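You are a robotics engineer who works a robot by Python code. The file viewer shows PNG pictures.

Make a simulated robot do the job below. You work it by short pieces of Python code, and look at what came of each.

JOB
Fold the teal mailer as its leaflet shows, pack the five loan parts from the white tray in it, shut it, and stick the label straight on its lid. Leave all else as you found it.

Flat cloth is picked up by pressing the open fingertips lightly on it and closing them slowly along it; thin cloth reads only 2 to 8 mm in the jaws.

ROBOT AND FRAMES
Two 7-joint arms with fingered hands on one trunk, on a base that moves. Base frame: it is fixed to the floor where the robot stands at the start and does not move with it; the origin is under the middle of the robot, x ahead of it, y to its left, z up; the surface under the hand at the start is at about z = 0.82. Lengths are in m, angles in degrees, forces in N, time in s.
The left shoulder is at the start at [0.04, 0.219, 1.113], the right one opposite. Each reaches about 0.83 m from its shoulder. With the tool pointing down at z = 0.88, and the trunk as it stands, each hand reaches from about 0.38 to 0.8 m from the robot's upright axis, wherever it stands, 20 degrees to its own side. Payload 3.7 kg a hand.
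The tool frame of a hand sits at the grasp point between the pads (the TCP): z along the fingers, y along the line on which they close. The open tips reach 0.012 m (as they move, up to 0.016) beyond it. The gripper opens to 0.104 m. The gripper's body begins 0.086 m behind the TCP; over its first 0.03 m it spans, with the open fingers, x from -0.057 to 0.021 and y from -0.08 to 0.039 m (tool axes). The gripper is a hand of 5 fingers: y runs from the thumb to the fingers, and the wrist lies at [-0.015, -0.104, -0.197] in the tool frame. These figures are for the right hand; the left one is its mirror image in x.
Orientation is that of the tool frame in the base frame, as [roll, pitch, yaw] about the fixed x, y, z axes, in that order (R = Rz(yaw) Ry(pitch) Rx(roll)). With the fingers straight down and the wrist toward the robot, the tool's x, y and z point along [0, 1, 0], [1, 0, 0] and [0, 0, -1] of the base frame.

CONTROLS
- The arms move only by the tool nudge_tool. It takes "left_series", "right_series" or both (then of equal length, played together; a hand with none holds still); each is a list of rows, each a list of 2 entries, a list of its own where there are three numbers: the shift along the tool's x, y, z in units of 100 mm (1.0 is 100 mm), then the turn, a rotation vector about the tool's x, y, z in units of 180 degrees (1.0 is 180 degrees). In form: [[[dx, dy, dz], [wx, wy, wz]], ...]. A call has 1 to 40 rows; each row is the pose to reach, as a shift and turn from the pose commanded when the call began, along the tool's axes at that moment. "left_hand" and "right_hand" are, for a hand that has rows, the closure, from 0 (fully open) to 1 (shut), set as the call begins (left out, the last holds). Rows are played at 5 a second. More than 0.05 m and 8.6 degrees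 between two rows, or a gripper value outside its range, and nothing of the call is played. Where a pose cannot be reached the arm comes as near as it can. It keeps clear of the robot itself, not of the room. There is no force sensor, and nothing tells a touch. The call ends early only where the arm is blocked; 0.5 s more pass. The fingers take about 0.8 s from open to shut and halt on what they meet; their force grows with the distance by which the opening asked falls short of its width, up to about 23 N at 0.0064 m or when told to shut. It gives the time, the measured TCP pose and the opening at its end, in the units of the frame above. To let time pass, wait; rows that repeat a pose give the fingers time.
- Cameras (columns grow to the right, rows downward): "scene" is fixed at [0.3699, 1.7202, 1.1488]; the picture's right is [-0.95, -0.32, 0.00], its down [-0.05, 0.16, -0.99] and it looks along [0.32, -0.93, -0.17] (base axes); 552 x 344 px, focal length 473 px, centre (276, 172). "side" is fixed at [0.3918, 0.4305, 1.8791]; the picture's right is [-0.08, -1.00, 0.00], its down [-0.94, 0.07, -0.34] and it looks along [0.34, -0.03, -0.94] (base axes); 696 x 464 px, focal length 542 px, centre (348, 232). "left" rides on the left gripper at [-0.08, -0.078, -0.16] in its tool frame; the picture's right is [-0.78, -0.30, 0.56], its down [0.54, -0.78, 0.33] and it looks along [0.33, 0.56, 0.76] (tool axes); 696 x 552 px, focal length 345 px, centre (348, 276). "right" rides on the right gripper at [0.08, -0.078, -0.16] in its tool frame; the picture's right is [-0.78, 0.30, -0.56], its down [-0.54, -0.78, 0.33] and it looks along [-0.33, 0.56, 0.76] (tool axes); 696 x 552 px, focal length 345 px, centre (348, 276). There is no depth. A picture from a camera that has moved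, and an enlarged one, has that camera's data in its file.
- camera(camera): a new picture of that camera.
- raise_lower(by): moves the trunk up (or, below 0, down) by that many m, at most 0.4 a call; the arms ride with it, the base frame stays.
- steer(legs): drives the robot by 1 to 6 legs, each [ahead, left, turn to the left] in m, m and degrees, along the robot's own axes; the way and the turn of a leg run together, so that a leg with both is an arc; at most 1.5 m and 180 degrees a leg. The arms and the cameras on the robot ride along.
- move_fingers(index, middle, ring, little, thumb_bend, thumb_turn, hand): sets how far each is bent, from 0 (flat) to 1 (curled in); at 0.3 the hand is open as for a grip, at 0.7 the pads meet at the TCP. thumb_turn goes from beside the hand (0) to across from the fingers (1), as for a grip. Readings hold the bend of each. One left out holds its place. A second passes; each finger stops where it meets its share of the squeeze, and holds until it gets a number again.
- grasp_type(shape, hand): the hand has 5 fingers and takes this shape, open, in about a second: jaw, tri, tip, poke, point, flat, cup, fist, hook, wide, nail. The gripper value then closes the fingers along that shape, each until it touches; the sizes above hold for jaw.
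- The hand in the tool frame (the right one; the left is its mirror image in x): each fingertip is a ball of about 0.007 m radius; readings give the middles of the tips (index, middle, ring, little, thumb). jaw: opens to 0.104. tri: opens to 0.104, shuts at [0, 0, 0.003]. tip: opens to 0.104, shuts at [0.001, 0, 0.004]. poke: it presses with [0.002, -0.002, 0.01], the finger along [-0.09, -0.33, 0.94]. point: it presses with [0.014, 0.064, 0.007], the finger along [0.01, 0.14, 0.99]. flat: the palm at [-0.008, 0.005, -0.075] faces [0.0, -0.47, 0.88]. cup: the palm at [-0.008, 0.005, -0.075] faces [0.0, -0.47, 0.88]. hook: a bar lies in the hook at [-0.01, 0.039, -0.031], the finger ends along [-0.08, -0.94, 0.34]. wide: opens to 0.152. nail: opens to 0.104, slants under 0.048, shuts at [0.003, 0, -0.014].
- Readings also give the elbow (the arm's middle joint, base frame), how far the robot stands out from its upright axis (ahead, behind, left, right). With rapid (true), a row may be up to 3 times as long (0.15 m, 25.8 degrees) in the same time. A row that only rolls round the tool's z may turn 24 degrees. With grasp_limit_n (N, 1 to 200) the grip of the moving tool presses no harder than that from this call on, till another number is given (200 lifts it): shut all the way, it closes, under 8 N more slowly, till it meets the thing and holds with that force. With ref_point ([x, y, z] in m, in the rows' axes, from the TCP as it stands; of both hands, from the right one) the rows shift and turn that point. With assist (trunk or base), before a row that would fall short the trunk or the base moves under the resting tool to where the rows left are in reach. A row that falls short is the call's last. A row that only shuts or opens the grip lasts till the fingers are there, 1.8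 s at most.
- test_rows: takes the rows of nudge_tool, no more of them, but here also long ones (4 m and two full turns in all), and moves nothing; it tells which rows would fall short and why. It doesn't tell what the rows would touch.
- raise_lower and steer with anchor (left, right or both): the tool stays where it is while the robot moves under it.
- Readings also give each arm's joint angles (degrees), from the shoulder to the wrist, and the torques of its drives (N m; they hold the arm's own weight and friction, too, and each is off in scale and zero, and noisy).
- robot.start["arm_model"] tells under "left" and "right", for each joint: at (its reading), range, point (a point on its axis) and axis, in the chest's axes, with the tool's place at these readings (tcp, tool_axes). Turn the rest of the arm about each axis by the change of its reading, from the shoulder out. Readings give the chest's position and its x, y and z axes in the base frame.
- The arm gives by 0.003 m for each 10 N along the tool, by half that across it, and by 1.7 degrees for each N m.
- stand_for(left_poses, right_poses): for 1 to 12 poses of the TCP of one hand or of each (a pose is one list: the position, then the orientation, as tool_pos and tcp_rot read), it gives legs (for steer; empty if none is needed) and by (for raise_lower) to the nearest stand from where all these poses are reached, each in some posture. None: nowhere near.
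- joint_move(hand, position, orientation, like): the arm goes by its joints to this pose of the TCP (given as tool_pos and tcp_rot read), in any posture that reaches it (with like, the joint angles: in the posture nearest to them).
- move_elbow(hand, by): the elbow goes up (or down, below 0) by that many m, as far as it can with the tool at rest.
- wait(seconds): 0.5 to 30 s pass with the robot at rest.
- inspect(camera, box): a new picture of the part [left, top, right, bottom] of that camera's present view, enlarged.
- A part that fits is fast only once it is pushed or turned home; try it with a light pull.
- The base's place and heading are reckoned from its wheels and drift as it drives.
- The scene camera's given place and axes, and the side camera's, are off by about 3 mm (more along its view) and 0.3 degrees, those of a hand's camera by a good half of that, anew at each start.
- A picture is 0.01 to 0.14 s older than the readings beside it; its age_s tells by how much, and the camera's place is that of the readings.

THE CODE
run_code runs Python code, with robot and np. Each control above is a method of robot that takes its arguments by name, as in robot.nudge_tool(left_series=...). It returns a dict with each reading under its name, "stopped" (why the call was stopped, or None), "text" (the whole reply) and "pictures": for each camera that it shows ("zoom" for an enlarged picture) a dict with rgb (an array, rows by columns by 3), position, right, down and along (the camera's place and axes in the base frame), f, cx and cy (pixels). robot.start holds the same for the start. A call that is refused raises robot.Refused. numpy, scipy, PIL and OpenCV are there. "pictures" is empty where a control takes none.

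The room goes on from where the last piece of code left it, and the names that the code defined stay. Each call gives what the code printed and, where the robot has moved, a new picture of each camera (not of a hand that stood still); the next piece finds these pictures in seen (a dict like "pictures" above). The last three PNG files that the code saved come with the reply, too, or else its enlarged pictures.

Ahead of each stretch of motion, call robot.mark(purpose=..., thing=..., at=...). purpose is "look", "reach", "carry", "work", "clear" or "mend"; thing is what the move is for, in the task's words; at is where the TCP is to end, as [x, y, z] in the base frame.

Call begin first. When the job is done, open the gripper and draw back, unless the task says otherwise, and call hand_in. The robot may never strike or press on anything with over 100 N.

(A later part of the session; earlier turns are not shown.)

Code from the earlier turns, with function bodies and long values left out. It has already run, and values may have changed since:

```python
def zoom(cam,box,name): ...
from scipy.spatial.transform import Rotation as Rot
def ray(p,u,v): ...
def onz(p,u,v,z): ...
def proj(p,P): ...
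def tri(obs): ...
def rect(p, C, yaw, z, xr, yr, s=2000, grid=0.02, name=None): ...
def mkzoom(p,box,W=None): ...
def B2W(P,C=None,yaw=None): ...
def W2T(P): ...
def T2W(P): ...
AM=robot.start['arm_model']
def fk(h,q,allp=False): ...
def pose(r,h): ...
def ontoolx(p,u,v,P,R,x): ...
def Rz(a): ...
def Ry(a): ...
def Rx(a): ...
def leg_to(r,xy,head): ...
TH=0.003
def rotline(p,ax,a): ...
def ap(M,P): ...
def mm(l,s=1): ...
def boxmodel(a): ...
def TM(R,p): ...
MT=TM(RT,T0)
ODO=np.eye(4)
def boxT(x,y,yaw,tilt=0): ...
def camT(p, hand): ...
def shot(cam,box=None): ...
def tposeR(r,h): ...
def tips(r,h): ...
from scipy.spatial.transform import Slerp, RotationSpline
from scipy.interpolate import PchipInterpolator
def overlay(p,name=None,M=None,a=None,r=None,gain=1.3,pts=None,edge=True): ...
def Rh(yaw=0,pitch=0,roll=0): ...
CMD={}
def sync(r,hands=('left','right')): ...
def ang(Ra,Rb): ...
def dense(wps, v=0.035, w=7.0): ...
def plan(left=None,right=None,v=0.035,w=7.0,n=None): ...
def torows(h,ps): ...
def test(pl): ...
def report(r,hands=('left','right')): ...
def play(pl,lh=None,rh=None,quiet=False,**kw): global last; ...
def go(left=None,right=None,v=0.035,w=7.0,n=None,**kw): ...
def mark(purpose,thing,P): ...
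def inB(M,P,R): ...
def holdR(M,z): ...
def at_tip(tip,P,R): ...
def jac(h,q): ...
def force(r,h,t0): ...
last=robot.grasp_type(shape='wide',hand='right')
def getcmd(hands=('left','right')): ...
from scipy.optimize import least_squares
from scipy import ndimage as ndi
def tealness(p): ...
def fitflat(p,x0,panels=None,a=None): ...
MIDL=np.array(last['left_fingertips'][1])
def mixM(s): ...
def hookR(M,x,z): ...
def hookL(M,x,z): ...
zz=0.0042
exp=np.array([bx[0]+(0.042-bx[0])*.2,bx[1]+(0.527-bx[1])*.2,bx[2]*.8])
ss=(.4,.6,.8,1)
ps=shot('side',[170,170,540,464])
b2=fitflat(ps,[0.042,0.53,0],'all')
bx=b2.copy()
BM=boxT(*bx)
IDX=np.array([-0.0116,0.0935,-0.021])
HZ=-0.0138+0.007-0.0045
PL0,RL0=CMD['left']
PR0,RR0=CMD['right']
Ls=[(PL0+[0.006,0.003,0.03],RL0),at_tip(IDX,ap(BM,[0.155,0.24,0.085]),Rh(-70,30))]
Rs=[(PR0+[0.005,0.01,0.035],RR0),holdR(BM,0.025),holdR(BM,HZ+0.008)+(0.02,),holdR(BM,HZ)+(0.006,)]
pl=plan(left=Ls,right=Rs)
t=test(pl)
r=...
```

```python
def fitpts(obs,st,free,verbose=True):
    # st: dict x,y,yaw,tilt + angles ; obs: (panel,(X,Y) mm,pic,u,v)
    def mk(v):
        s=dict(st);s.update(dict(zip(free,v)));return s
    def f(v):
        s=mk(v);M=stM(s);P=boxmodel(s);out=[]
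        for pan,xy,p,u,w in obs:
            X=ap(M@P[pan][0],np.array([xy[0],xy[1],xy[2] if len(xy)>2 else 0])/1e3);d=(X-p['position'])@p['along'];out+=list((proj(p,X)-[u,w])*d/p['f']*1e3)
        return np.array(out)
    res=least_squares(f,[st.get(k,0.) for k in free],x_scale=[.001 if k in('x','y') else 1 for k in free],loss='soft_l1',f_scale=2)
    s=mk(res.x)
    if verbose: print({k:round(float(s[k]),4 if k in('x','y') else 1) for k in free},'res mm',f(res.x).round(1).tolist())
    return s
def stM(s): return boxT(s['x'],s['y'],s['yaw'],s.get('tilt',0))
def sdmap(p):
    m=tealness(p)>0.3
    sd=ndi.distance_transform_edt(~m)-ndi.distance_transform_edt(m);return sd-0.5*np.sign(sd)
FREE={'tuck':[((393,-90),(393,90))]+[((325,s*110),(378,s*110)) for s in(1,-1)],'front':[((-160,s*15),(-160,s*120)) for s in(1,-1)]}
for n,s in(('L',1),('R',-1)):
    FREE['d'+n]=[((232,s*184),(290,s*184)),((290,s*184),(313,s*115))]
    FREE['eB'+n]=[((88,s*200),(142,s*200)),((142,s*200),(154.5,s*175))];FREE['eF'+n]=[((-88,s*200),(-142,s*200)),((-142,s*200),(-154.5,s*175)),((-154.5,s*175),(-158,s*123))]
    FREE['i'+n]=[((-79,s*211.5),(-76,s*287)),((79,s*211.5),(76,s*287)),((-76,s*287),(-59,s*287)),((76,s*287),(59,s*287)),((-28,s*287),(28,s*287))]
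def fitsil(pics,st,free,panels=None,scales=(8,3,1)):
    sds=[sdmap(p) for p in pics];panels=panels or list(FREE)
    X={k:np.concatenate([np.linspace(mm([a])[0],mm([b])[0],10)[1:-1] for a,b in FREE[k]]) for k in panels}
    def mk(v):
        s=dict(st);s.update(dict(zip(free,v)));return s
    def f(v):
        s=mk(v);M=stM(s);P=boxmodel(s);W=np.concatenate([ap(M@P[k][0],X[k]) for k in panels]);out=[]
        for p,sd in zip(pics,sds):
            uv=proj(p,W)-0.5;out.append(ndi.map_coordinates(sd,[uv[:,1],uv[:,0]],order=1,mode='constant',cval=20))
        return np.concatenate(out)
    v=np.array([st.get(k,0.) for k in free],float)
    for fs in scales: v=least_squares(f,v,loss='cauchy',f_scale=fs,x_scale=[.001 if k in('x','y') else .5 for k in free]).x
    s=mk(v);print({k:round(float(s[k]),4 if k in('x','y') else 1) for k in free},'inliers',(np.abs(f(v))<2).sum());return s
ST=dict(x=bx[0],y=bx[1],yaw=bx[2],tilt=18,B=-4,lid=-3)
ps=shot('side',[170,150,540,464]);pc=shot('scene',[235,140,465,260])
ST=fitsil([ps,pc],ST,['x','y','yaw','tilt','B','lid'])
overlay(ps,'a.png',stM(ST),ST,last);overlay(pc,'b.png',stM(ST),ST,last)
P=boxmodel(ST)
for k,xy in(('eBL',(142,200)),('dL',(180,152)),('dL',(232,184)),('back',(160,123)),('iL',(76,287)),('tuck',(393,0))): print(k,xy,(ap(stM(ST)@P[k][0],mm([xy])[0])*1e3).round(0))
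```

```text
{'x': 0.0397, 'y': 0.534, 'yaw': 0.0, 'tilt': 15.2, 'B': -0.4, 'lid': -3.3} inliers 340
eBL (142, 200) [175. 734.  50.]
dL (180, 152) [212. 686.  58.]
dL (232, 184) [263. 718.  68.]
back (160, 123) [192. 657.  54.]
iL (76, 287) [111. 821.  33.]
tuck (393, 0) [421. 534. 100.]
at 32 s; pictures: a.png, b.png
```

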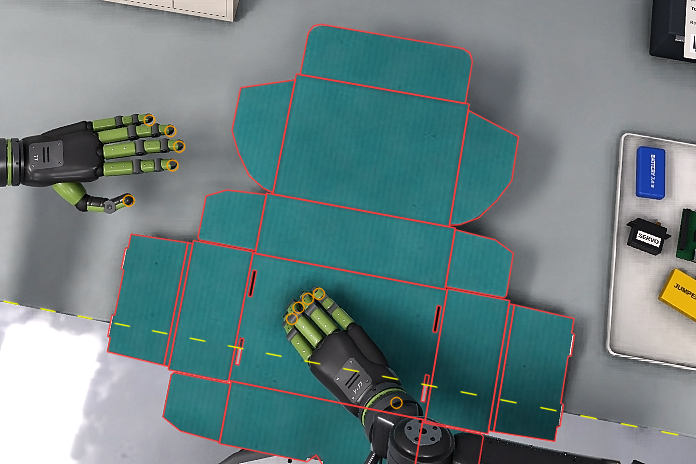

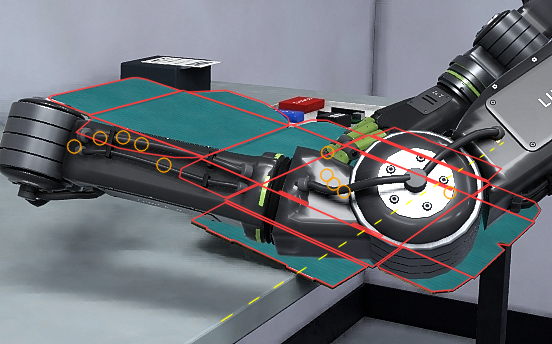

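```python
from scipy.optimize import brentq
MCP=np.array([[0.008,0.024,-0.079],[-0.0105,0.028,-0.077],[-0.029,0.026,-0.079],[-0.046,0.019,-0.081]]);FL=[0.0908,0.0976,0.0903,0.073]
def chain(base,tip,ls,bulge,k=0.65):
    d=tip-base;D=np.linalg.norm(d);e=d/D;b=bulge-e*(bulge@e);b/=np.linalg.norm(b)
    def pts(a):
        an=np.array([0,a,a+k*a]);return np.cumsum(np.stack([ls*np.cos(an),-ls*np.sin(an)],1),0)
    a=0. if D>=ls.sum()-1e-5 else brentq(lambda a:np.linalg.norm(pts(a)[-1])-max(D,0.035),0,2.0)
    q=pts(a);t=-np.arctan2(q[-1,1],q[-1,0]);q=q@np.array([[np.cos(t),np.sin(t)],[-np.sin(t),np.cos(t)]])
    return [base+e*x+b*y for x,y in q[:2]]+[tip]
def handsph(h,ft,turn=1.0):
    s=np.array([1 if h=='right' else -1,1,1]);ft=np.array(ft)*s;S=[]
    def cap(n,a,b,ra,rb,k=5):
        for u in np.linspace(0,1,k): S.append((n,np.array(a)+(np.array(b)-np.array(a))*u,ra+(rb-ra)*u))
    for i,n in enumerate(['idx','mid','ring','lit']):
        e=ft[i]-MCP[i];p,d,t=chain(MCP[i],ft[i],FL[i]*np.array([.51,.292,.198]),np.array([0,e[2],-e[1]]))
        cap(n+'1',MCP[i],p,.010,.009);cap(n+'2',p,d,.009,.008,4);cap(n+'3',d,(d+t)/2,.008,.007,2);S.append((n+'T',t,.007))
    tb=np.array([0.004,-0.028,-0.098]);bul=np.array([1-turn,-turn,0.0])
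    p,d,t=chain(tb,ft[4],np.array([.047,.034,.025]),bul,1.2)
    cap('th0',tb,p,.017,.012);cap('th1',p,d,.010,.009,4);cap('th2',d,(d+t)/2,.009,.008,2);S.append(('thT',t,.008))
    for x in(0.004,-0.011,-0.026,-0.041): cap('palm',(x,0.018,-0.081),(x*.8-.003,-0.04,-0.116),.014,.022)
    S.append(('flange',np.array([-.015,-.066,-.147]),.042));S.append(('wrist',np.array([-.015,-.104,-.197]),.054))
    S.append(('cam',np.array([.083,-.083,-.168]),.024));cap('stalk',(.02,-.075,-.16),(.083,-.083,-.168),.008,.008,4)
    return [a[0] for a in S],np.array([a[1] for a in S])*s,np.array([a[2] for a in S])
def polyd(X,poly):
    # X local (n,3) ; slab z in [-TH,0]
    a=poly[:,:2];b=np.roll(a,-1,0);q=X[:,None,:2]-a[None];e=(b-a)[None]
    t=np.clip((q*e).sum(-1)/(e*e).sum(-1),0,1);d=np.linalg.norm(q-t[...,None]*e,axis=-1).min(1)
    y=X[:,None,1];c=((a[None,:,1]>y)!=(b[None,:,1]>y))&(X[:,None,0]<a[None,:,0]+(y-a[None,:,1])*e[...,0]/(e[...,1]+1e-12))
    d=np.where(c.sum(1)%2==1,0,d);dz=np.maximum(np.abs(X[:,2]+TH/2)-TH/2,0)
    return np.hypot(d,dz)
def clear(H,ps_,st,thr=0.008,other=None,pr=True):
    N,C,Rr=H;W=C@ps_[1].T+ps_[0];M=stM(st);out=[]
    for k,(A,poly) in boxmodel(st).items():
        if k.startswith('slot'): continue
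        d=polyd(ap(np.linalg.inv(M@A),W),poly)-Rr;i=d.argmin()
        if d[i]<thr: out.append((k,N[i],round(d[i]*1e3,1)))
    d=np.where(W[:,0]>0,W[:,2],np.hypot(W[:,0],np.maximum(W[:,2],0)))-Rr;i=d.argmin()
    if d[i]<thr: out.append(('table',N[i],round(d[i]*1e3,1)))
    if other is not None:
        (N2,C2,R2),p2=other;W2=C2@p2[1].T+p2[0];D=np.linalg.norm(W[:,None]-W2[None],axis=-1)-Rr[:,None]-R2[None];i,j=np.unravel_index(D.argmin(),D.shape)
        if D[i,j]<0.025: out.append(('OTHER '+N2[j],N[i],round(D[i,j]*1e3,1)))
    return [(a,b,float(c)) for a,b,c in out]
HL=handsph('left',last['left_fingertips'],0.2);HRt=handsph('right',last['right_fingertips'])
def hold2(t,dz=0): return holdR(boxT(*bx,t),HZ+dz)
def backpose(st,r,Y,yaw,pitch,deficit,off=-0.012):
    A=stM(st)@boxmodel(st)['back'][0]
    return at_tip(MIDL,ap(A,[0.0815+r,Y,off]),A[:3,:3]@Ry(deficit)@Rh(yaw,pitch))
S0=dict(ST,tilt=21,B=0,lid=-2)
seq=[(S0,backpose(S0,0.108,0.215,-72,30,14,-0.035),24),(S0,backpose(S0,0.108,0.15,-78,30,14,-0.035),24),(S0,backpose(S0,0.108,0.106,-82,30,14,-0.03),24)]
for tilt,B,yaw,pitch,df in[(18,6,-84,36,10),(8,25,-88,42,12),(0,45,-94,47,15),(0,65,-100,50,20),(0,85,-103,52,25),(0,105,-105,54,30),(0,120,-105,54,32)]:
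    s=dict(ST,tilt=tilt,B=B,lid=0);seq.append((s,backpose(s,0.108,0.106,yaw,pitch,df),tilt))
for s,p,t in seq: print(s['tilt'],s['B'],clear(HL,p,s,0.012,(HRt,hold2(t))),'| R',clear(HRt,hold2(t),s,0.012)[1:])
test(plan(left=[q[1] for q in seq]));
```

```text
21 0 [] | R [('front', 'thT', 5.7)]
21 0 [] | R [('front', 'thT', 5.7)]
21 0 [('eBL', 'idx1', 5.2), ('dL', 'mid1', 4.4)] | R [('front', 'thT', 5.7)]
18 6 [('back', 'idx3', 2.7), ('lid', 'mid3', -0.5), ('eBL', 'idx1', -0.1), ('dL', 'mid1', -7.2)] | R [('front', 'thT', 6.2)]
8 25 [('back', 'idx3', 4.6), ('lid', 'mid3', 0.7), ('eBL', 'idx2', 4.9), ('dL', 'mid1', -1.7), ('table', 'cam', -7.2)] | R [('front', 'thT', 6.2), ('table', 'idxT', 5.1)]
0 45 [('back', 'idxT', 5.2), ('lid', 'midT', 1.6), ('eBL', 'idxT', 7.4), ('dL', 'mid2', 0.9), ('table', 'cam', -23.7)] | R [('front', 'thT', 6.2), ('table', 'idxT', -1.5)]
0 65 [('back', 'idxT', 5.0), ('lid', 'midT', 1.6), ('eBL', 'idxT', 6.9), ('dL', 'idxT', 2.0), ('table', 'cam', 0.1)] | R [('front', 'thT', 6.2), ('table', 'idxT', -1.5)]
0 85 [('back', 'idxT', 4.5), ('lid', 'midT', 1.7), ('eBL', 'idxT', 6.3), ('dL', 'idxT', 0.7)] | R [('front', 'thT', 6.2), ('table', 'idxT', -1.5)]
0 105 [('back', 'idxT', 4.0), ('lid', 'idxT', 1.6), ('eBL', 'idxT', 5.8), ('dL', 'idxT', -0.6)] | R [('front', 'thT', 6.2), ('table', 'idxT', -1.5)]
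0 120 [('back', 'idxT', 3.7), ('lid', 'idxT', 1.1), ('eBL', 'idxT', 5.6), ('dL', 'idxT', -1.3)] | R [('front', 'thT', 6.2), ('back', 'lit1', 2.3), ('lid', 'wrist', -22.5), ('tuck', 'wrist', -22.0), ('dR', 'wrist', -22.2), ('table', 'idxT', -1.5)]
left hand would fall short: row 8, 9, 10, 11, 12, 13 (row 8: the arm is stretched; short by 0.003 m and 1.0 degrees; another posture of the arm reaches the last pose; with assist the robot looks for a place from which the rows are in reach)
left fingertips at the last pose, as now bent (base frame): [[0.559, 0.527, 0.901], [0.547, 0.517, 0.92], [0.552, 0.517, 0.944], [0.572, 0.528, 0.97], [0.603, 0.577, 0.88]]
at 32 s; pictures: scene, side
```

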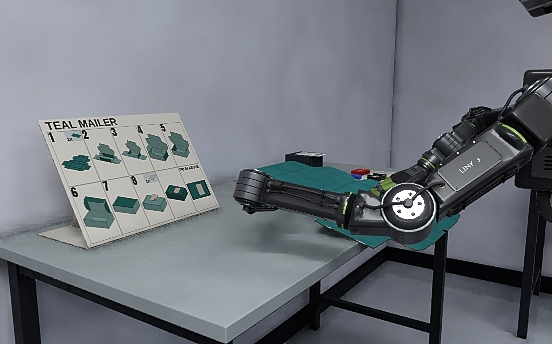

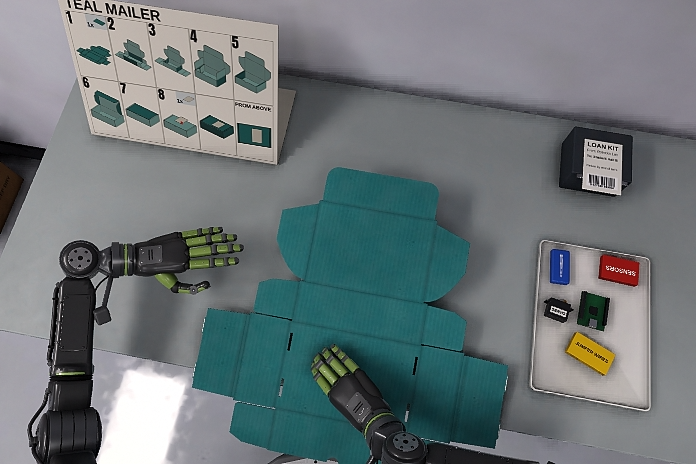

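```python
from scipy.optimize import minimize
def shoulder(h):
    C=np.array(last['chest position']);A=np.array(last['chest axes']).T
    return ap(np.linalg.inv(ODO@MT),C+A@np.array(AM[h]['point'][1]))
def wrist(h,p): return p[0]+p[1]@np.array([-.015 if h=='right' else .015,-.1045,-.1972])
def dists(H,ps_,st):
    N,C,Rr=H;W=C@ps_[1].T+ps_[0];M=stM(st);out={}
    for k,(A,poly) in boxmodel(st).items():
        if not k.startswith('slot'): out[k]=polyd(ap(np.linalg.inv(M@A),W),poly)-Rr
    out['table']=np.where(W[:,0]>0,W[:,2],np.hypot(W[:,0],np.maximum(W[:,2],0)))-Rr
    return out
SHL=shoulder('left');print(SHL,shoulder('right'))
istip=np.array([n.endswith('T') or n.endswith('3') for n in HL[0]])&~np.array([n.startswith('th') for n in HL[0]])
def cost_back(v,s,Y,off,ref):
    p=backpose(s,v[3]/1e3,Y,v[0],v[1],v[2],off);D=dists(HL,p,s);c=0
    for k,d in D.items():
        need=0.014 if k=='table' else (0.0 if k in('lid','back') else (0.003 if k=='dL' else 0.005))
        nd=np.where(istip,min(need,0.001) if k!='table' else need,need+0.001)
        c+=(np.maximum(nd-d,0)*1e3).max()**2
    c+=(max(np.linalg.norm(wrist('left',p)-SHL)-0.585,0)*1e3)**2
    return c+0.01*((np.array(v)-ref)**2).sum()
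res=[];ref=np.array([-82,33,14,104.])
for tilt,B,off in[(22,0,-.022),(22,10,-.012),(21,25,-.012),(16,45,-.012),(8,65,-.012),(0,88,-.012),(0,105,-.012),(0,118,-.012)]:
    s=dict(ST,tilt=tilt,B=B,lid=0)
    ref2=ref.copy();ref2[2]=14+B*0.2;ref2[0]=-82-B*0.18;ref2[1]=33+B*0.17
    o=minimize(cost_back,ref2,args=(s,0.104,off,ref2),method='Powell',options=dict(xtol=.2,ftol=.01));v=o.x
    p=backpose(s,v[3]/1e3,0.104,*v[:3],off);res.append((tilt,B,off,v))
    print(tilt,B,v.round(0),round(o.fun,1),'reach %.3f'%np.linalg.norm(wrist('left',p)-SHL),clear(HL,p,s,0.015))
```

```text
[-0.3389  0.7676  0.2946] [-0.3432  0.3293  0.2943]
22 0 [-83.  38.  10. 103.] 0.4 reach 0.585 [('back', 'idx2', 10.4), ('lid', 'mid2', 9.1), ('eBL', 'idx1', 5.9), ('dL', 'mid1', 4.0)]
22 10 [-80.  45.  18. 119.] 36.1 reach 0.586 [('back', 'idx2', 8.2), ('lid', 'mid3', 0.6), ('eBL', 'idx1', 5.8), ('dL', 'mid1', -1.6), ('iL', 'cam', 10.0), ('table', 'wrist', 14.4)]
21 25 [-84.  45.  19. 114.] 24.7 reach 0.585 [('back', 'idx3', 6.6), ('lid', 'idxT', 0.8), ('eBL', 'idx1', 6.3), ('dL', 'mid2', -0.8), ('table', 'cam', 14.7)]
16 45 [-95.  42.  19. 107.] 20.6 reach 0.585 [('back', 'idxT', 3.0), ('lid', 'idxT', 0.9), ('eBL', 'idx3', 5.3), ('dL', 'mid2', -0.4)]
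8 65 [-99.  45.  21. 105.] 10.3 reach 0.585 [('back', 'idxT', 2.2), ('lid', 'idxT', 1.3), ('eBL', 'idxT', 4.6), ('dL', 'idxT', 0.9)]
0 88 [-105.   50.   25.  100.] 1.2 reach 0.585 [('back', 'idxT', 0.7), ('lid', 'midT', 1.7), ('eBL', 'idxT', 2.1), ('dL', 'idxT', 0.7)]
0 105 [-103.   55.   26.  104.] 1.1 reach 0.557 [('back', 'idxT', 1.8), ('lid', 'idxT', 1.3), ('eBL', 'idxT', 4.1), ('dL', 'idxT', 0.7)]
0 118 [-107.   56.   28.  104.] 1.3 reach 0.525 [('back', 'idxT', 2.2), ('lid', 'idxT', 1.7), ('eBL', 'idxT', 4.1), ('dL', 'idxT', 0.7)]
at 32 s; pictures: none, as the robot has not moved
```

```python
def plan2(wps,v=0.035,w=7.0):
    # wps: list of dicts {hand:pose, 'v':..,'w':..}; both hands share one clock
    hands=[h for h in('left','right') if any(h in q for q in wps)]
    seq={h:[CMD[h][:2]] for h in hands};d=[0]
    for q in wps:
        L=q.get('n',1e-2)
        for h in hands:
            p=q.get(h,seq[h][-1])[:2];a=seq[h][-1];seq[h].append(p)
            L=max(L,np.linalg.norm(a[0]-p[0])/q.get('v',v),ang(a[1],p[1])/q.get('w',w))
        d.append(d[-1]+L)
    d=np.array(d);F={h:(PchipInterpolator(d,np.array([k[0] for k in seq[h]])),Slerp(d,Rot.from_matrix([k[1] for k in seq[h]]))) for h in hands}
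    N=max(1,int(np.ceil(d[-1]+(0.9 if d[-1]>2 else 0))))
    while True:
        wt=np.ones(N)
        if N>2: wt[0]=wt[-1]=0.55
        s=np.minimum(np.cumsum(wt)/wt.sum()*d[-1],d[-1]);out={h:[(F[h][0](x),F[h][1](x).as_matrix()) for x in s] for h in hands}
        if all(np.linalg.norm(a[0]-b[0])<0.0485 and ang(a[1],b[1])<8.4 for h in hands for a,b in zip([CMD[h]]+out[h][:-1],out[h])): return out
        N+=1
def tplay(pl,purpose,thing,hand=None,**kw):
    N=len(list(pl.values())[0]);idx=np.unique(np.linspace(0,N-1,min(N,40)).round().astype(int))
    t=robot.test_rows(**{h+'_series':torows(h,[pl[h][i] for i in idx]) for h in pl})
    if 'every row is in reach' not in t['text']: print(t['text']);raise RuntimeError('not in reach')
    mark(purpose,thing,pl[hand or list(pl)[0]][-1][0]);return play(pl,**kw)
BT={0:(-83,38,11,106),10:(-82,42,16,112),25:(-85,44,19,112),45:(-93,43,20,108),65:(-98,46,21,106),88:(-103,50,24,104),105:(-104,54,26,104),125:(-106,56,28,104)}
def bp(tilt,B,off=-0.012,Y=0.104):
    v=[np.interp(B,list(BT),[BT[k][i] for k in BT]) for i in range(4)];s=dict(ST,tilt=tilt,B=B,lid=0)
    return backpose(s,v[3]/1e3,Y,*v[:3],off)
S0=dict(ST,tilt=22,B=0,lid=0)
w1=[dict(left=backpose(S0,0.104,0.215,-71,34,13,-0.032),right=hold2(25,-0.001),w=4),dict(left=backpose(S0,0.104,0.155,-76,36,12,-0.03),v=.025),dict(left=bp(22,0,-0.026),v=.025)]
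for q in w1: print(clear(HL,q['left'],S0,0.012),np.linalg.norm(wrist('left',q['left'])-SHL).round(3))
r=tplay(plan2(w1),'reach','teal mailer back wall')
w2=[dict(left=bp(t,B),right=hold2(t+dt,-0.002),v=.015,w=6) for t,B,dt in((22,10,1),(21,25,0),(16,45,0))]
r=tplay(plan2(w2),'work','teal mailer back wall')
ps=shot('side',[170,150,540,464]);pc=shot('scene',[235,90,465,260])
ST=fitsil([ps,pc],dict(ST,tilt=16,B=45,lid=0),['x','y','yaw','tilt','B','lid'])
overlay(ps,'a.png',stM(ST),ST,last);overlay(pc,'b.png',stM(ST),ST,last);
```

```text
[] 0.573
[('table', 'flange', 10.7)] 0.575
[('eBL', 'idx1', 10.6), ('dL', 'mid1', 8.2), ('table', 'flange', 11.9)] 0.592
left TCP [216.4 710.7 -21.1] err [ 0.5  2.6 -1.7] rot err 0.3 gap 0.0542 q [48.9, 19.8, -13.5, 37.3, 100.2, -86.4, -105.1] elbow [-101.  869.  112.]
right TCP [ 15.3 520.5  -0.2] err [-1.3  1.9  3.3] rot err 0.6 gap 0.1521 q [61.6, 42.1, -89.5, 131.5, -162.5, 57.8, -146.0] elbow [-126.  133.  174.]
left TCP [230.1 702.7  54.8] err [ 1.1 -0.5  0.9] rot err 0.7 gap 0.0547 q [51.9, 19.9, -10.7, 43.3, 101.3, -92.6, -127.2] elbow [-91. 871. 125.]
right TCP [ 16.  519.6   0.8] err [-0.1  1.   7.5] rot err 1.8 gap 0.152 q [65.0, 42.8, -88.8, 128.7, -150.0, 53.7, -147.9] elbow [-125.  127.  191.]
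{'x': 0.0396, 'y': 0.5343, 'yaw': 0.2, 'tilt': 17.9, 'B': 37.7, 'lid': 2.7} inliers 366
at 37 s; pictures: scene, left, side, a.png, b.png
```

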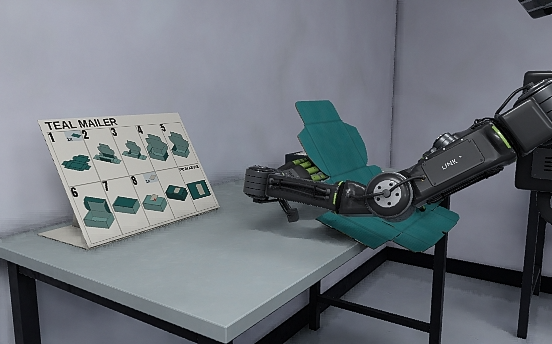

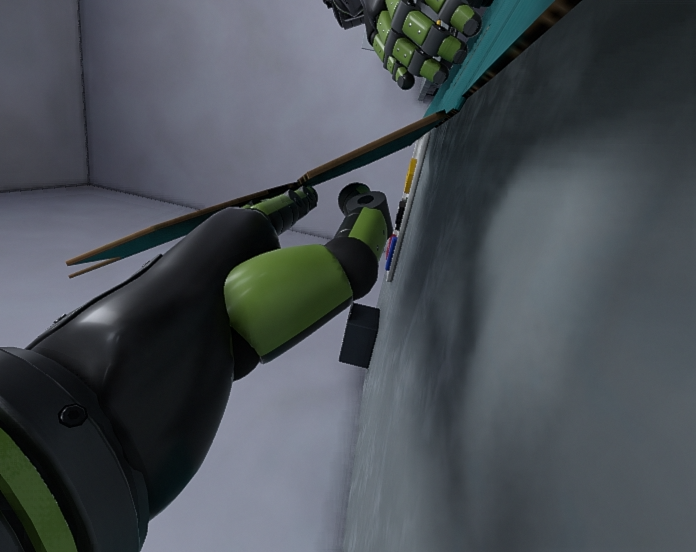

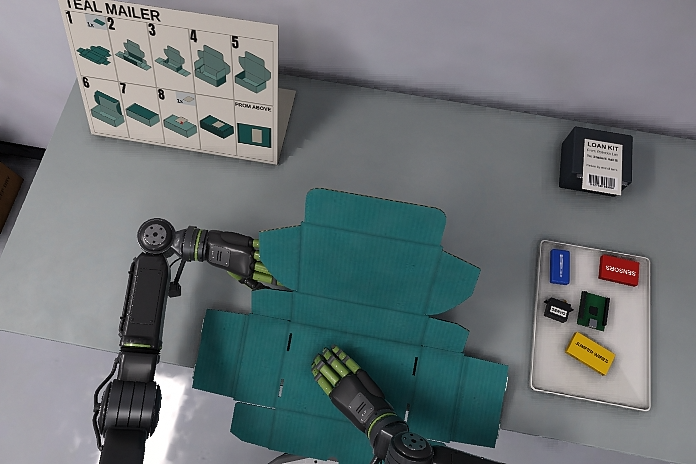

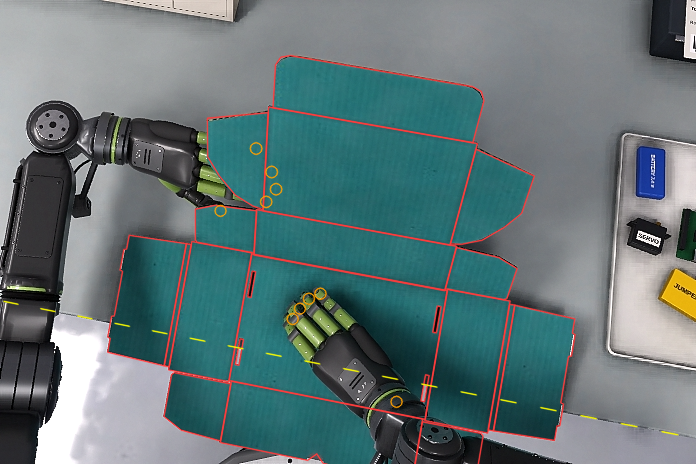

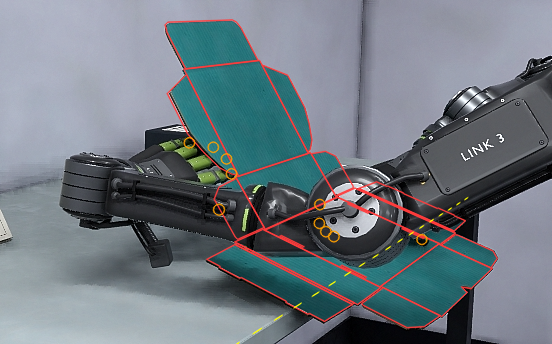

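```python
def lean(p,a):
    pa=p[0]+p[1]@np.array([0.0,-0.083,-0.015]);pb=p[0]+p[1]@np.array([-0.002,0.083,-0.014]);ax=(pb-pa)/np.linalg.norm(pb-pa)
    M=rotline(pa,-ax,a);return ap(M,p[0]),M[:3,:3]@p[1]
for B in(110,118,124): print(B,clear(HRt,lean(hold2(0,-0.002),10),dict(ST,tilt=0,B=B,lid=3),0.02))
w3=[dict(left=bp(t,B),right=lean(hold2(t-dt,-0.002),le),v=.018,w=7) for t,B,dt,le in((8,65,0,2),(0,88,0,6),(0,103,0,9),(0,114,0,10))]
r=tplay(plan2(w3),'work','teal mailer back wall')
ps=shot('side',[170,190,540,464]);pc=shot('scene',[255,70,495,260])
ST=fitsil([ps,pc],dict(ST,tilt=1,B=108,lid=3),['x','y','yaw','tilt','B','lid'])
overlay(ps,'a.png',stM(ST),ST,last);overlay(pc,'b.png',stM(ST),ST,last);
```

```text
110 [('floor', 'idxT', -7.0), ('front', 'thT', 5.9), ('back', 'litT', 12.4), ('table', 'idxT', -4.8)]
118 [('floor', 'idxT', -7.0), ('front', 'thT', 5.9), ('back', 'litT', 6.4), ('lid', 'wrist', 2.9), ('tuck', 'wrist', 2.2), ('dR', 'wrist', 7.4), ('table', 'idxT', -4.8)]
124 [('floor', 'idxT', -7.0), ('front', 'thT', 5.9), ('back', 'lit1', 1.0), ('lid', 'wrist', -21.3), ('tuck', 'wrist', -24.0), ('dR', 'wrist', -13.2), ('table', 'idxT', -4.8)]
left TCP [186.  685.5  99. ] err [0.4 0.1 1.6] rot err 0.3 gap 0.0538 q [43.4, 23.5, -10.3, 68.0, 102.1, -96.3, -158.3] elbow [-124.  889.   94.]
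right TCP [ 15.7 520.8  -6.5] err [-0.2  3.4  3.8] rot err 1.0 gap 0.1514 q [70.7, 38.4, -90.1, 123.7, -135.7, 58.4, -151.2] elbow [-99. 147. 207.]
{'x': 0.0403, 'y': 0.5348, 'yaw': 0.6, 'tilt': 0.3, 'B': 109.0, 'lid': 3.4} inliers 280
at 39 s; pictures: scene, right, left, side, a.png, b.png
```

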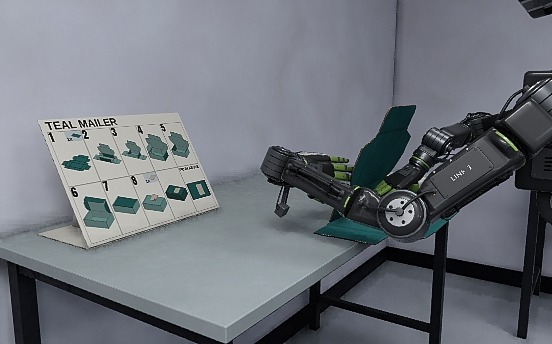

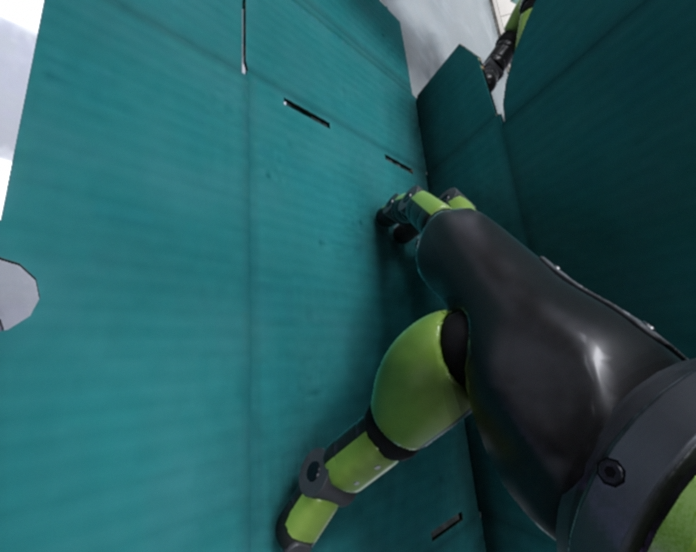

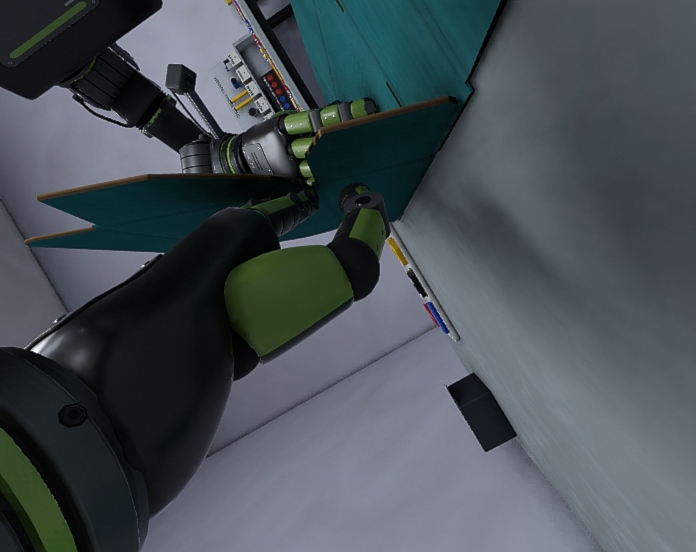

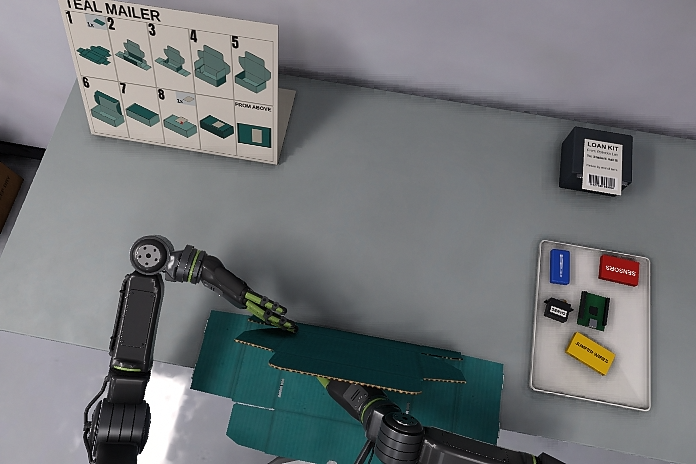

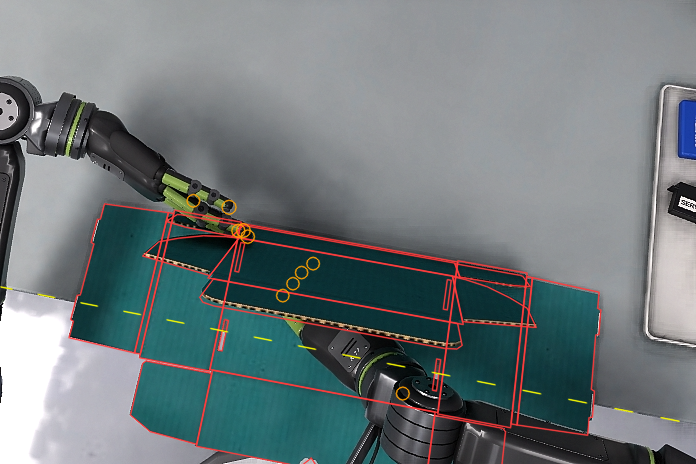

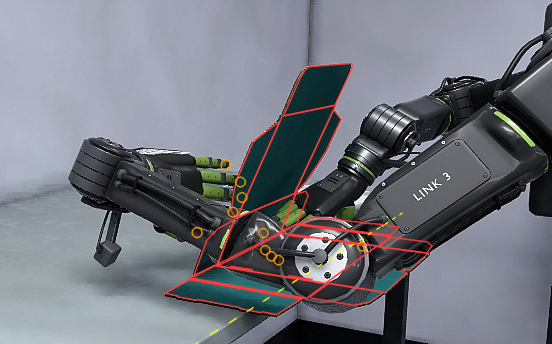

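```python
def look(st,free,bs=(170,170,540,464),bc=(235,70,495,260),panels=None,extra=()):
    global ps,pc
    ps=shot('side',bs);pc=shot('scene',bc)
    st=fitsil([ps,pc]+list(extra),st,free,panels)
    overlay(ps,'a.png',stM(st),st,last);overlay(pc,'b.png',stM(st),st,last);return st
r=tplay(plan2([dict(left=bp(0,98),v=.015),dict(left=bp(0,80),v=.015)]),'clear','teal mailer back wall')
ps=shot('side',(170,170,540,464));pc=shot('scene',(235,70,495,260))
for B0 in (78,88,98): s=fitsil([ps,pc],dict(ST,tilt=0,B=B0,lid=1),['B','lid'])
overlay(ps,'a.png',stM(s),s,last);overlay(pc,'b.png',stM(s),s,last);
```

```text
left TCP [227.  698.6  51.8] err [ 0.9  0.8 -1.4] rot err 0.2 gap 0.0542 q [55.5, 19.3, -13.6, 37.5, 100.5, -98.8, -146.9] elbow [-81. 865. 138.]
{'B': 79.1, 'lid': 0.3} inliers 367
{'B': 79.1, 'lid': 0.3} inliers 367
{'B': 78.8, 'lid': 21.7} inliers 278
at 41 s; pictures: scene, left, side, a.png, b.png
```

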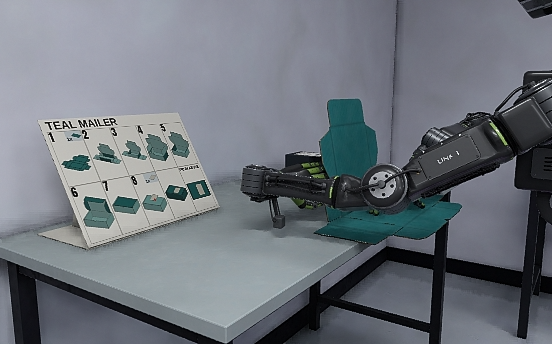

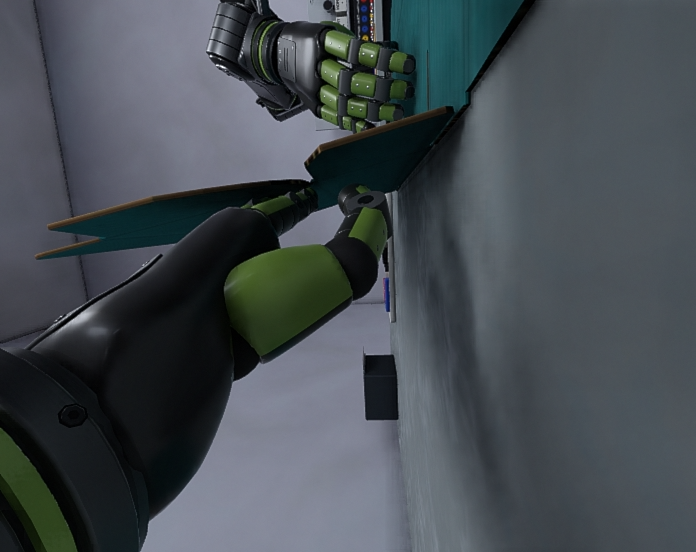

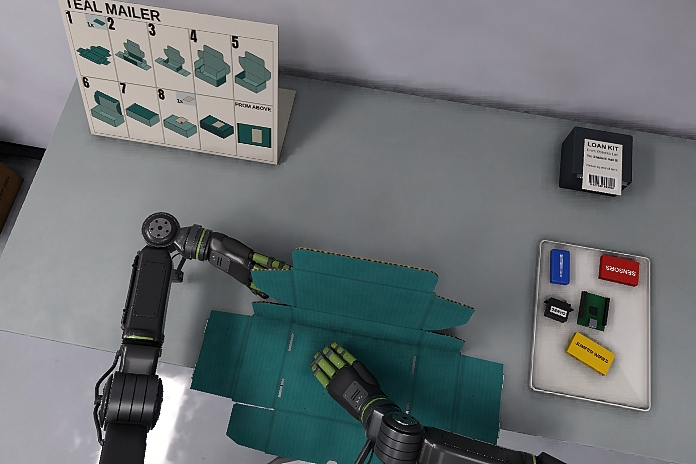

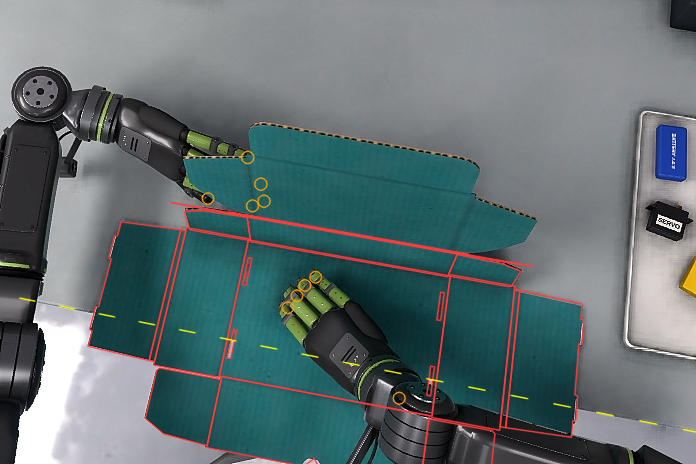

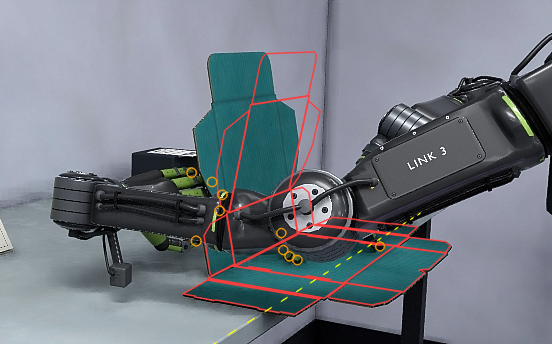

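```python
ST=fitsil([ps,pc],dict(ST,tilt=0,B=79,lid=0),['x','y','yaw','B','lid'])
print(last['left_fingertips'],last['left_bend'])
HLn=handsph('left',last['left_fingertips'],0.2);print(clear(HLn,tposeR(last,'left'),ST,0.006))
p=shot('left',[240,150,356,242]);overlay(p,'a.png',None,{},None,gain=2.5,edge=False)
print(last['right_fingertips'],last['right_bend'],ap(np.linalg.inv(stM(ST)),tips(last,'right')))
ftR=np.array(last['right_fingertips']);ftR[4]=[0.047,0.045,-0.046]
HRn=handsph('right',ftR,0.2)
FR=np.array([-0.0114,0.0825,-0.014])
for yaw,pit in((45,15),(40,15),(35,12),(45,20)):
    p=at_tip(FR,ap(stM(ST),[0.018,0.05,0.005]),Rh(yaw,pit))
    print(yaw,pit,clear(HRn,p,dict(ST,B=130,lid=3),0.02,(HL,bp(0,135))),wrist('right',p).round(3))
```

```text
{'x': 0.0393, 'y': 0.5348, 'yaw': 0.3, 'B': 77.9, 'lid': 1.6} inliers 371
[[-0.0111, 0.0923, -0.0202], [0.0109, 0.106, -0.0181], [0.0329, 0.098, -0.0239], [0.0539, 0.0732, -0.0332], [-0.0473, 0.039, -0.0448]] [0.02, 0.0, 0.0, 0.03, 1.0, 0.21]
[('back', 'idxT', 2.8), ('lid', 'midT', 1.2), ('eBL', 'idxT', 4.3), ('dL', 'idxT', 1.9)]
[[0.006, 0.0821, -0.0148], [-0.0115, 0.0828, -0.0134], [-0.0274, 0.0828, -0.0168], [-0.0448, 0.0771, -0.0369], [0.0, -0.0842, -0.0164]] [0.14, 0.16, 0.13, 0.0, 0.0, 1.0] [[ 0.0097  0.0615  0.005 ]
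 [ 0.0252  0.0535  0.0067]
 [ 0.0383  0.046   0.0128]
 [ 0.0472  0.034   0.0355]
 [-0.0675 -0.0859  0.0056]]
45 15 [('floor', 'midT', -2.5), ('back', 'litT', 10.7), ('lid', 'ring1', 15.2), ('tuck', 'wrist', 19.5), ('table', 'midT', 0.5)] [-0.102  0.421  0.137]
40 15 [('floor', 'midT', -2.5), ('back', 'litT', 12.9), ('lid', 'ring1', 17.1), ('table', 'midT', 0.5)] [-0.115  0.436  0.137]
35 12 [('floor', 'midT', -2.5), ('back', 'litT', 14.1), ('lid', 'ring1', 16.8), ('table', 'midT', 0.5)] [-0.122  0.455  0.148]
45 20 [('floor', 'midT', -2.5), ('front', 'th1', 18.7), ('back', 'litT', 12.4), ('lid', 'ring1', 18.5), ('table', 'midT', 0.5)] [-0.109  0.414  0.116]
at 41 s; pictures: a.png
```

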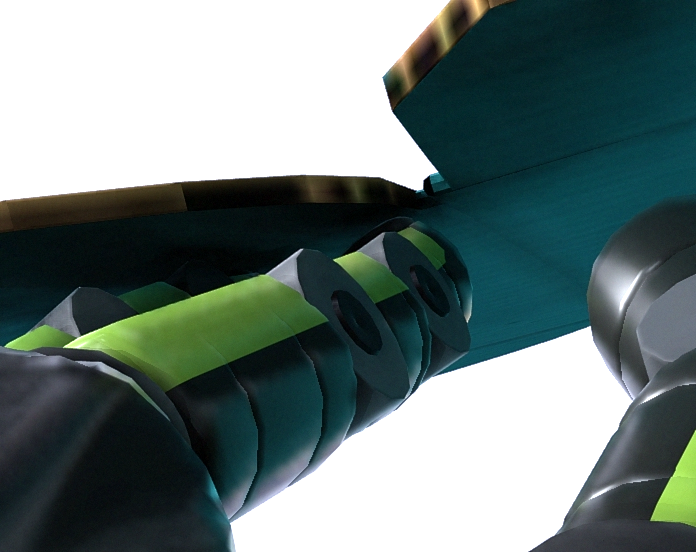

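```python
bx=np.array([ST['x'],ST['y'],ST['yaw']])
BT[125]=(-108,57,33,104);BT[140]=(-110,59,40,104)
for B in (114,125,133): print(B,clear(HL,bp(0,B),dict(ST,B=B-3,lid=3,tilt=0),0.008))
mark('work','teal mailer back wall',bp(0,133)[0])
last=robot.move_fingers(hand='right',thumb_bend=0.5,thumb_turn=0.15);print(last['right_fingertips'])
HRt=handsph('right',last['right_fingertips'],0.2)
hp=at_tip(FR,ap(stM(ST),[0.021,0.052,0.002]),Rh(42,15))
print(clear(HRt,hp,dict(ST,B=130,lid=3),0.02))
w4=[dict(left=bp(0,88),right=hp,w=6),dict(left=bp(0,105),v=.018),dict(left=bp(0,120),v=.015),dict(left=bp(0,133),v=.012)]
r=tplay(plan2(w4),'work','teal mailer back wall')
ST=look(dict(ST,B=128,lid=3),['x','y','yaw','B','lid'],bc=(255,70,495,260))
```

```text
114 [('back', 'idxT', -1.2), ('lid', 'midT', -2.4), ('eBL', 'idxT', 1.7), ('dL', 'idxT', -4.1)]
125 [('back', 'idxT', -1.1), ('lid', 'midT', -2.4), ('eBL', 'idxT', 1.6), ('dL', 'idxT', -5.0)]
133 [('back', 'idxT', -1.0), ('lid', 'idxT', -2.4), ('eBL', 'idxT', 1.7), ('dL', 'idxT', -6.0)]
[[0.0076, 0.0828, -0.0133], [-0.0106, 0.0831, -0.0122], [-0.0274, 0.0828, -0.0168], [-0.0448, 0.0771, -0.0369], [0.0067, -0.0841, -0.0109]]
[('floor', 'midT', -6.6), ('front', 'th1', -8.9), ('back', 'litT', 11.6), ('lid', 'ring1', 16.2), ('table', 'midT', -3.6)]
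left TCP [156.5 680.1  98.9] err [ 0.7 -0.6  0.1] rot err 0.2 gap 0.054 q [38.3, 26.0, -10.4, 79.4, 100.6, -95.3, -161.3] elbow [-143.  905.   80.]
right TCP [ -5.  545.  -24.1] err [-0.8  0.5  5.8] rot err 1.1 gap 0.156 q [38.7, 38.2, -71.0, 129.1, -164.3, 59.2, -136.4] elbow [-177.  151.   92.]
{'x': 0.0327, 'y': 0.5416, 'yaw': -3.5, 'B': 133.5, 'lid': 1.0} inliers 178
at 45 s; pictures: scene, right, left, side, a.png, b.png
```

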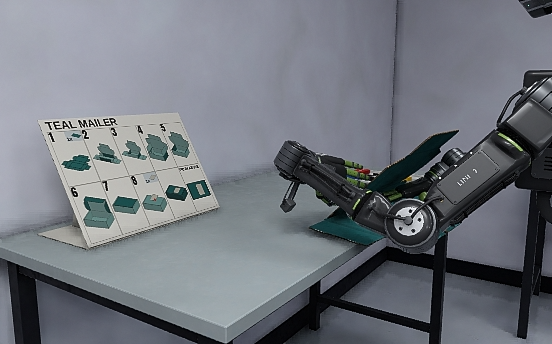

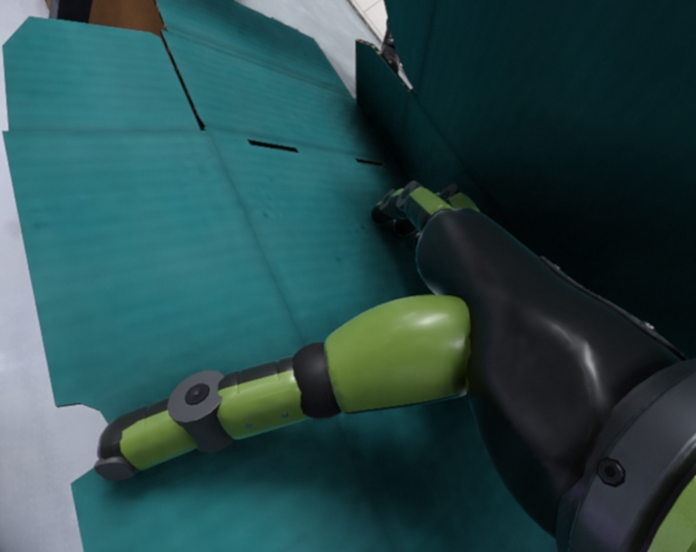

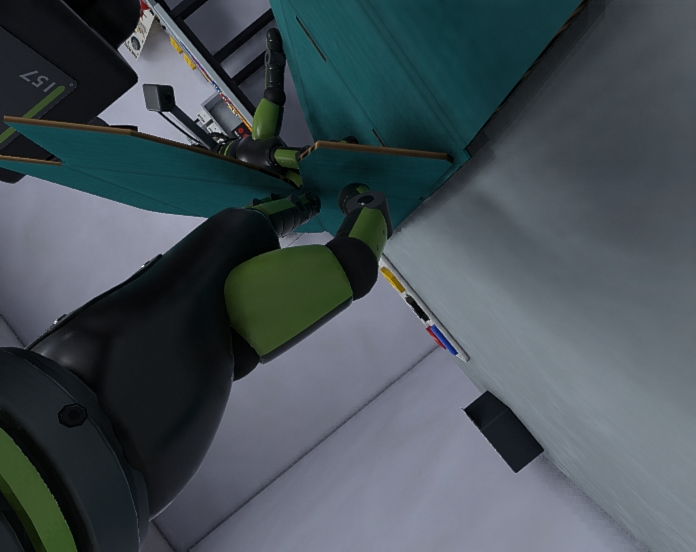

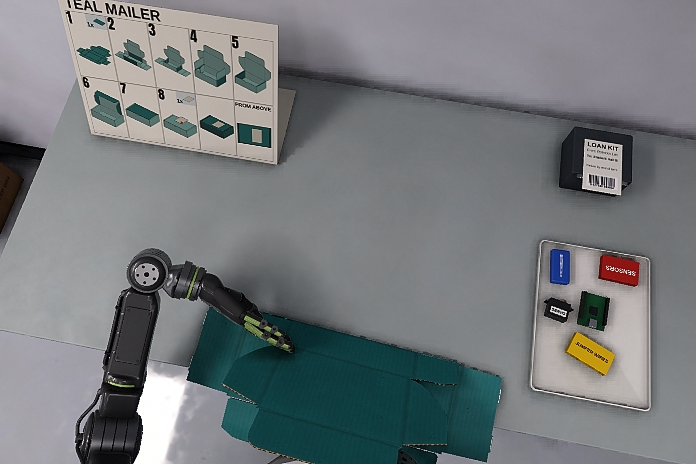

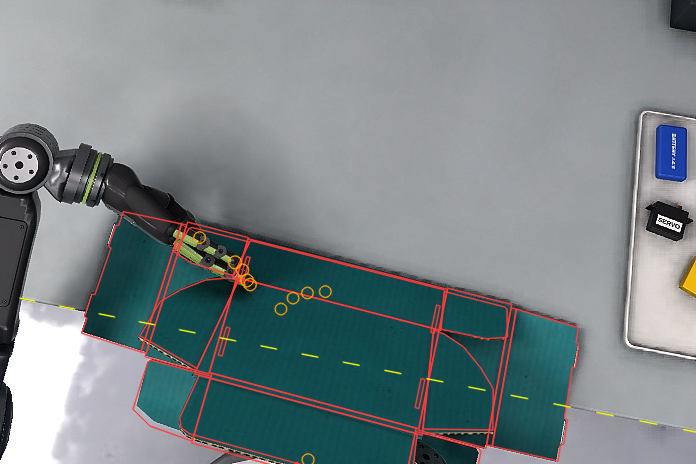

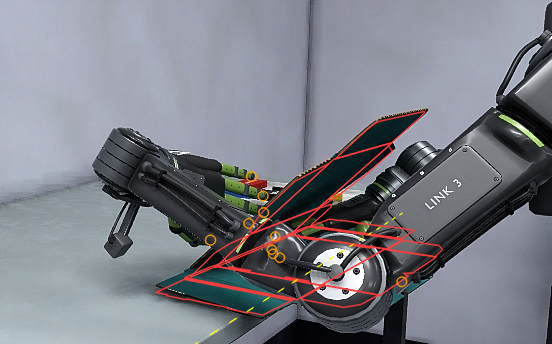

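```python
print(last['right_fingertips'],last['right_bend']);print(tips(last,'right'))
pr=shot('right');pl_=shot('left')
ST=fitsil([ps,pc,pr],dict(ST,tilt=7,B=125,lid=3,F=-3),['x','y','yaw','tilt','B','lid','F'])
overlay(pr,'a.png',stM(ST),ST,last,gain=1.6);overlay(pc,'b.png',stM(ST),ST,last);overlay(pl_,'c.png',stM(ST),ST,last,gain=1.6)
HRt=handsph('right',last['right_fingertips'],last['right_bend'][5]);print(clear(HRt,tposeR(last,'right'),ST,0.01))
```

```text
[[0.0098, 0.0839, -0.0152], [-0.009, 0.0874, -0.0155], [-0.0267, 0.084, -0.0185], [-0.0448, 0.0771, -0.0369], [0.0691, -0.0771, -0.0338]] [0.14, 0.13, 0.12, 0.0, 0.0, 0.53]
[[ 0.045   0.6037  0.0137]
 [ 0.0601  0.592   0.0148]
 [ 0.069   0.5762  0.0167]
 [ 0.0727  0.5549  0.0324]
 [-0.1131  0.5397 -0.0125]]
{'x': 0.0325, 'y': 0.542, 'yaw': -3.4, 'tilt': 4.9, 'B': 130.9, 'lid': 0.0, 'F': -10.4} inliers 291
[('floor', 'midT', -0.2), ('front', 'thT', -1.9), ('back', 'litT', 5.4), ('lid', 'wrist', 4.1), ('tuck', 'wrist', 4.7), ('dR', 'wrist', 4.9), ('table', 'idxT', 6.7)]
at 45 s; pictures: a.png, b.png, c.png
```

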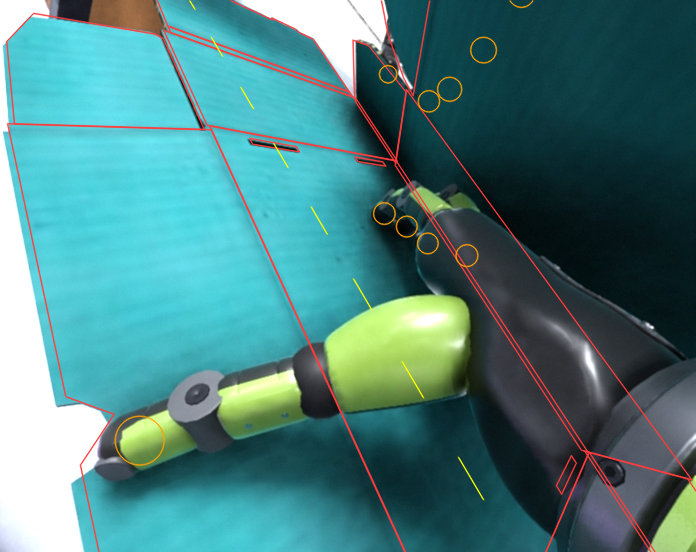

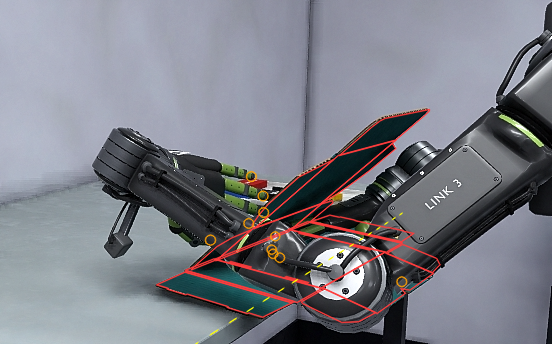

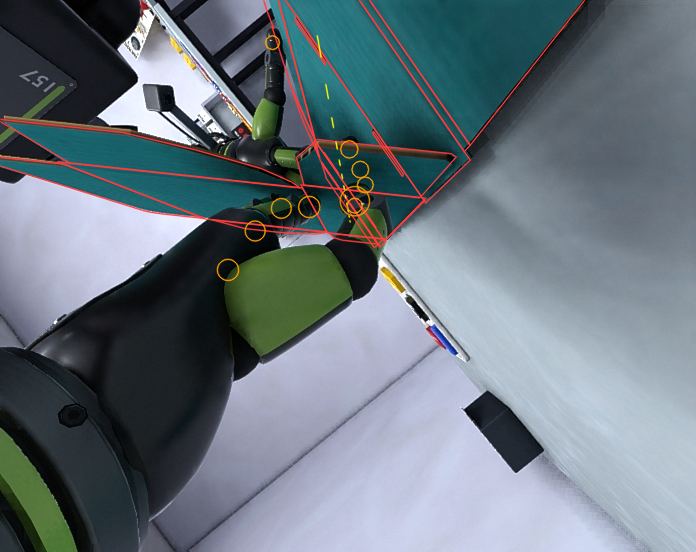

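```python
ST.update(tilt=2)
r=tplay(plan2([dict(left=bp(2,112),v=.018),dict(left=bp(2,95),v=.02),dict(left=bp(1,78),v=.02)]),'clear','teal mailer back wall')
ps=shot('side',(170,170,540,464));pc=shot('scene',(235,70,495,260));pr=shot('right')
best=None
for B0 in (78,88,98): s=fitsil([ps,pc,pr],dict(ST,B=B0,lid=0),['x','y','yaw','tilt','B','F'])
print(last['right_fingertips'],last['right_bend'])
```

```text
left TCP [231.1 691.7  53.6] err [ 0.9 -0.2 -0.3] rot err 0.3 gap 0.0547 q [62.7, 16.9, -16.5, 23.9, 99.6, -102.7, -153.6] elbow [-59. 854. 168.]
{'x': 0.0316, 'y': 0.5423, 'yaw': -3.6, 'tilt': 4.4, 'B': 84.6, 'F': -12.5} inliers 415
{'x': 0.0316, 'y': 0.5423, 'yaw': -3.6, 'tilt': 4.4, 'B': 84.6, 'F': -12.5} inliers 415
{'x': 0.0316, 'y': 0.5423, 'yaw': -3.6, 'tilt': 4.4, 'B': 84.6, 'F': -12.5} inliers 415
[[0.0098, 0.0839, -0.0152], [-0.0079, 0.0871, -0.0153], [-0.0267, 0.084, -0.0185], [-0.0448, 0.0771, -0.0369], [0.0694, -0.0769, -0.033]] [0.14, 0.13, 0.12, 0.0, 0.0, 0.52]
at 47 s; pictures: scene, left, side, 139_zoom.png, 140_zoom.png
```

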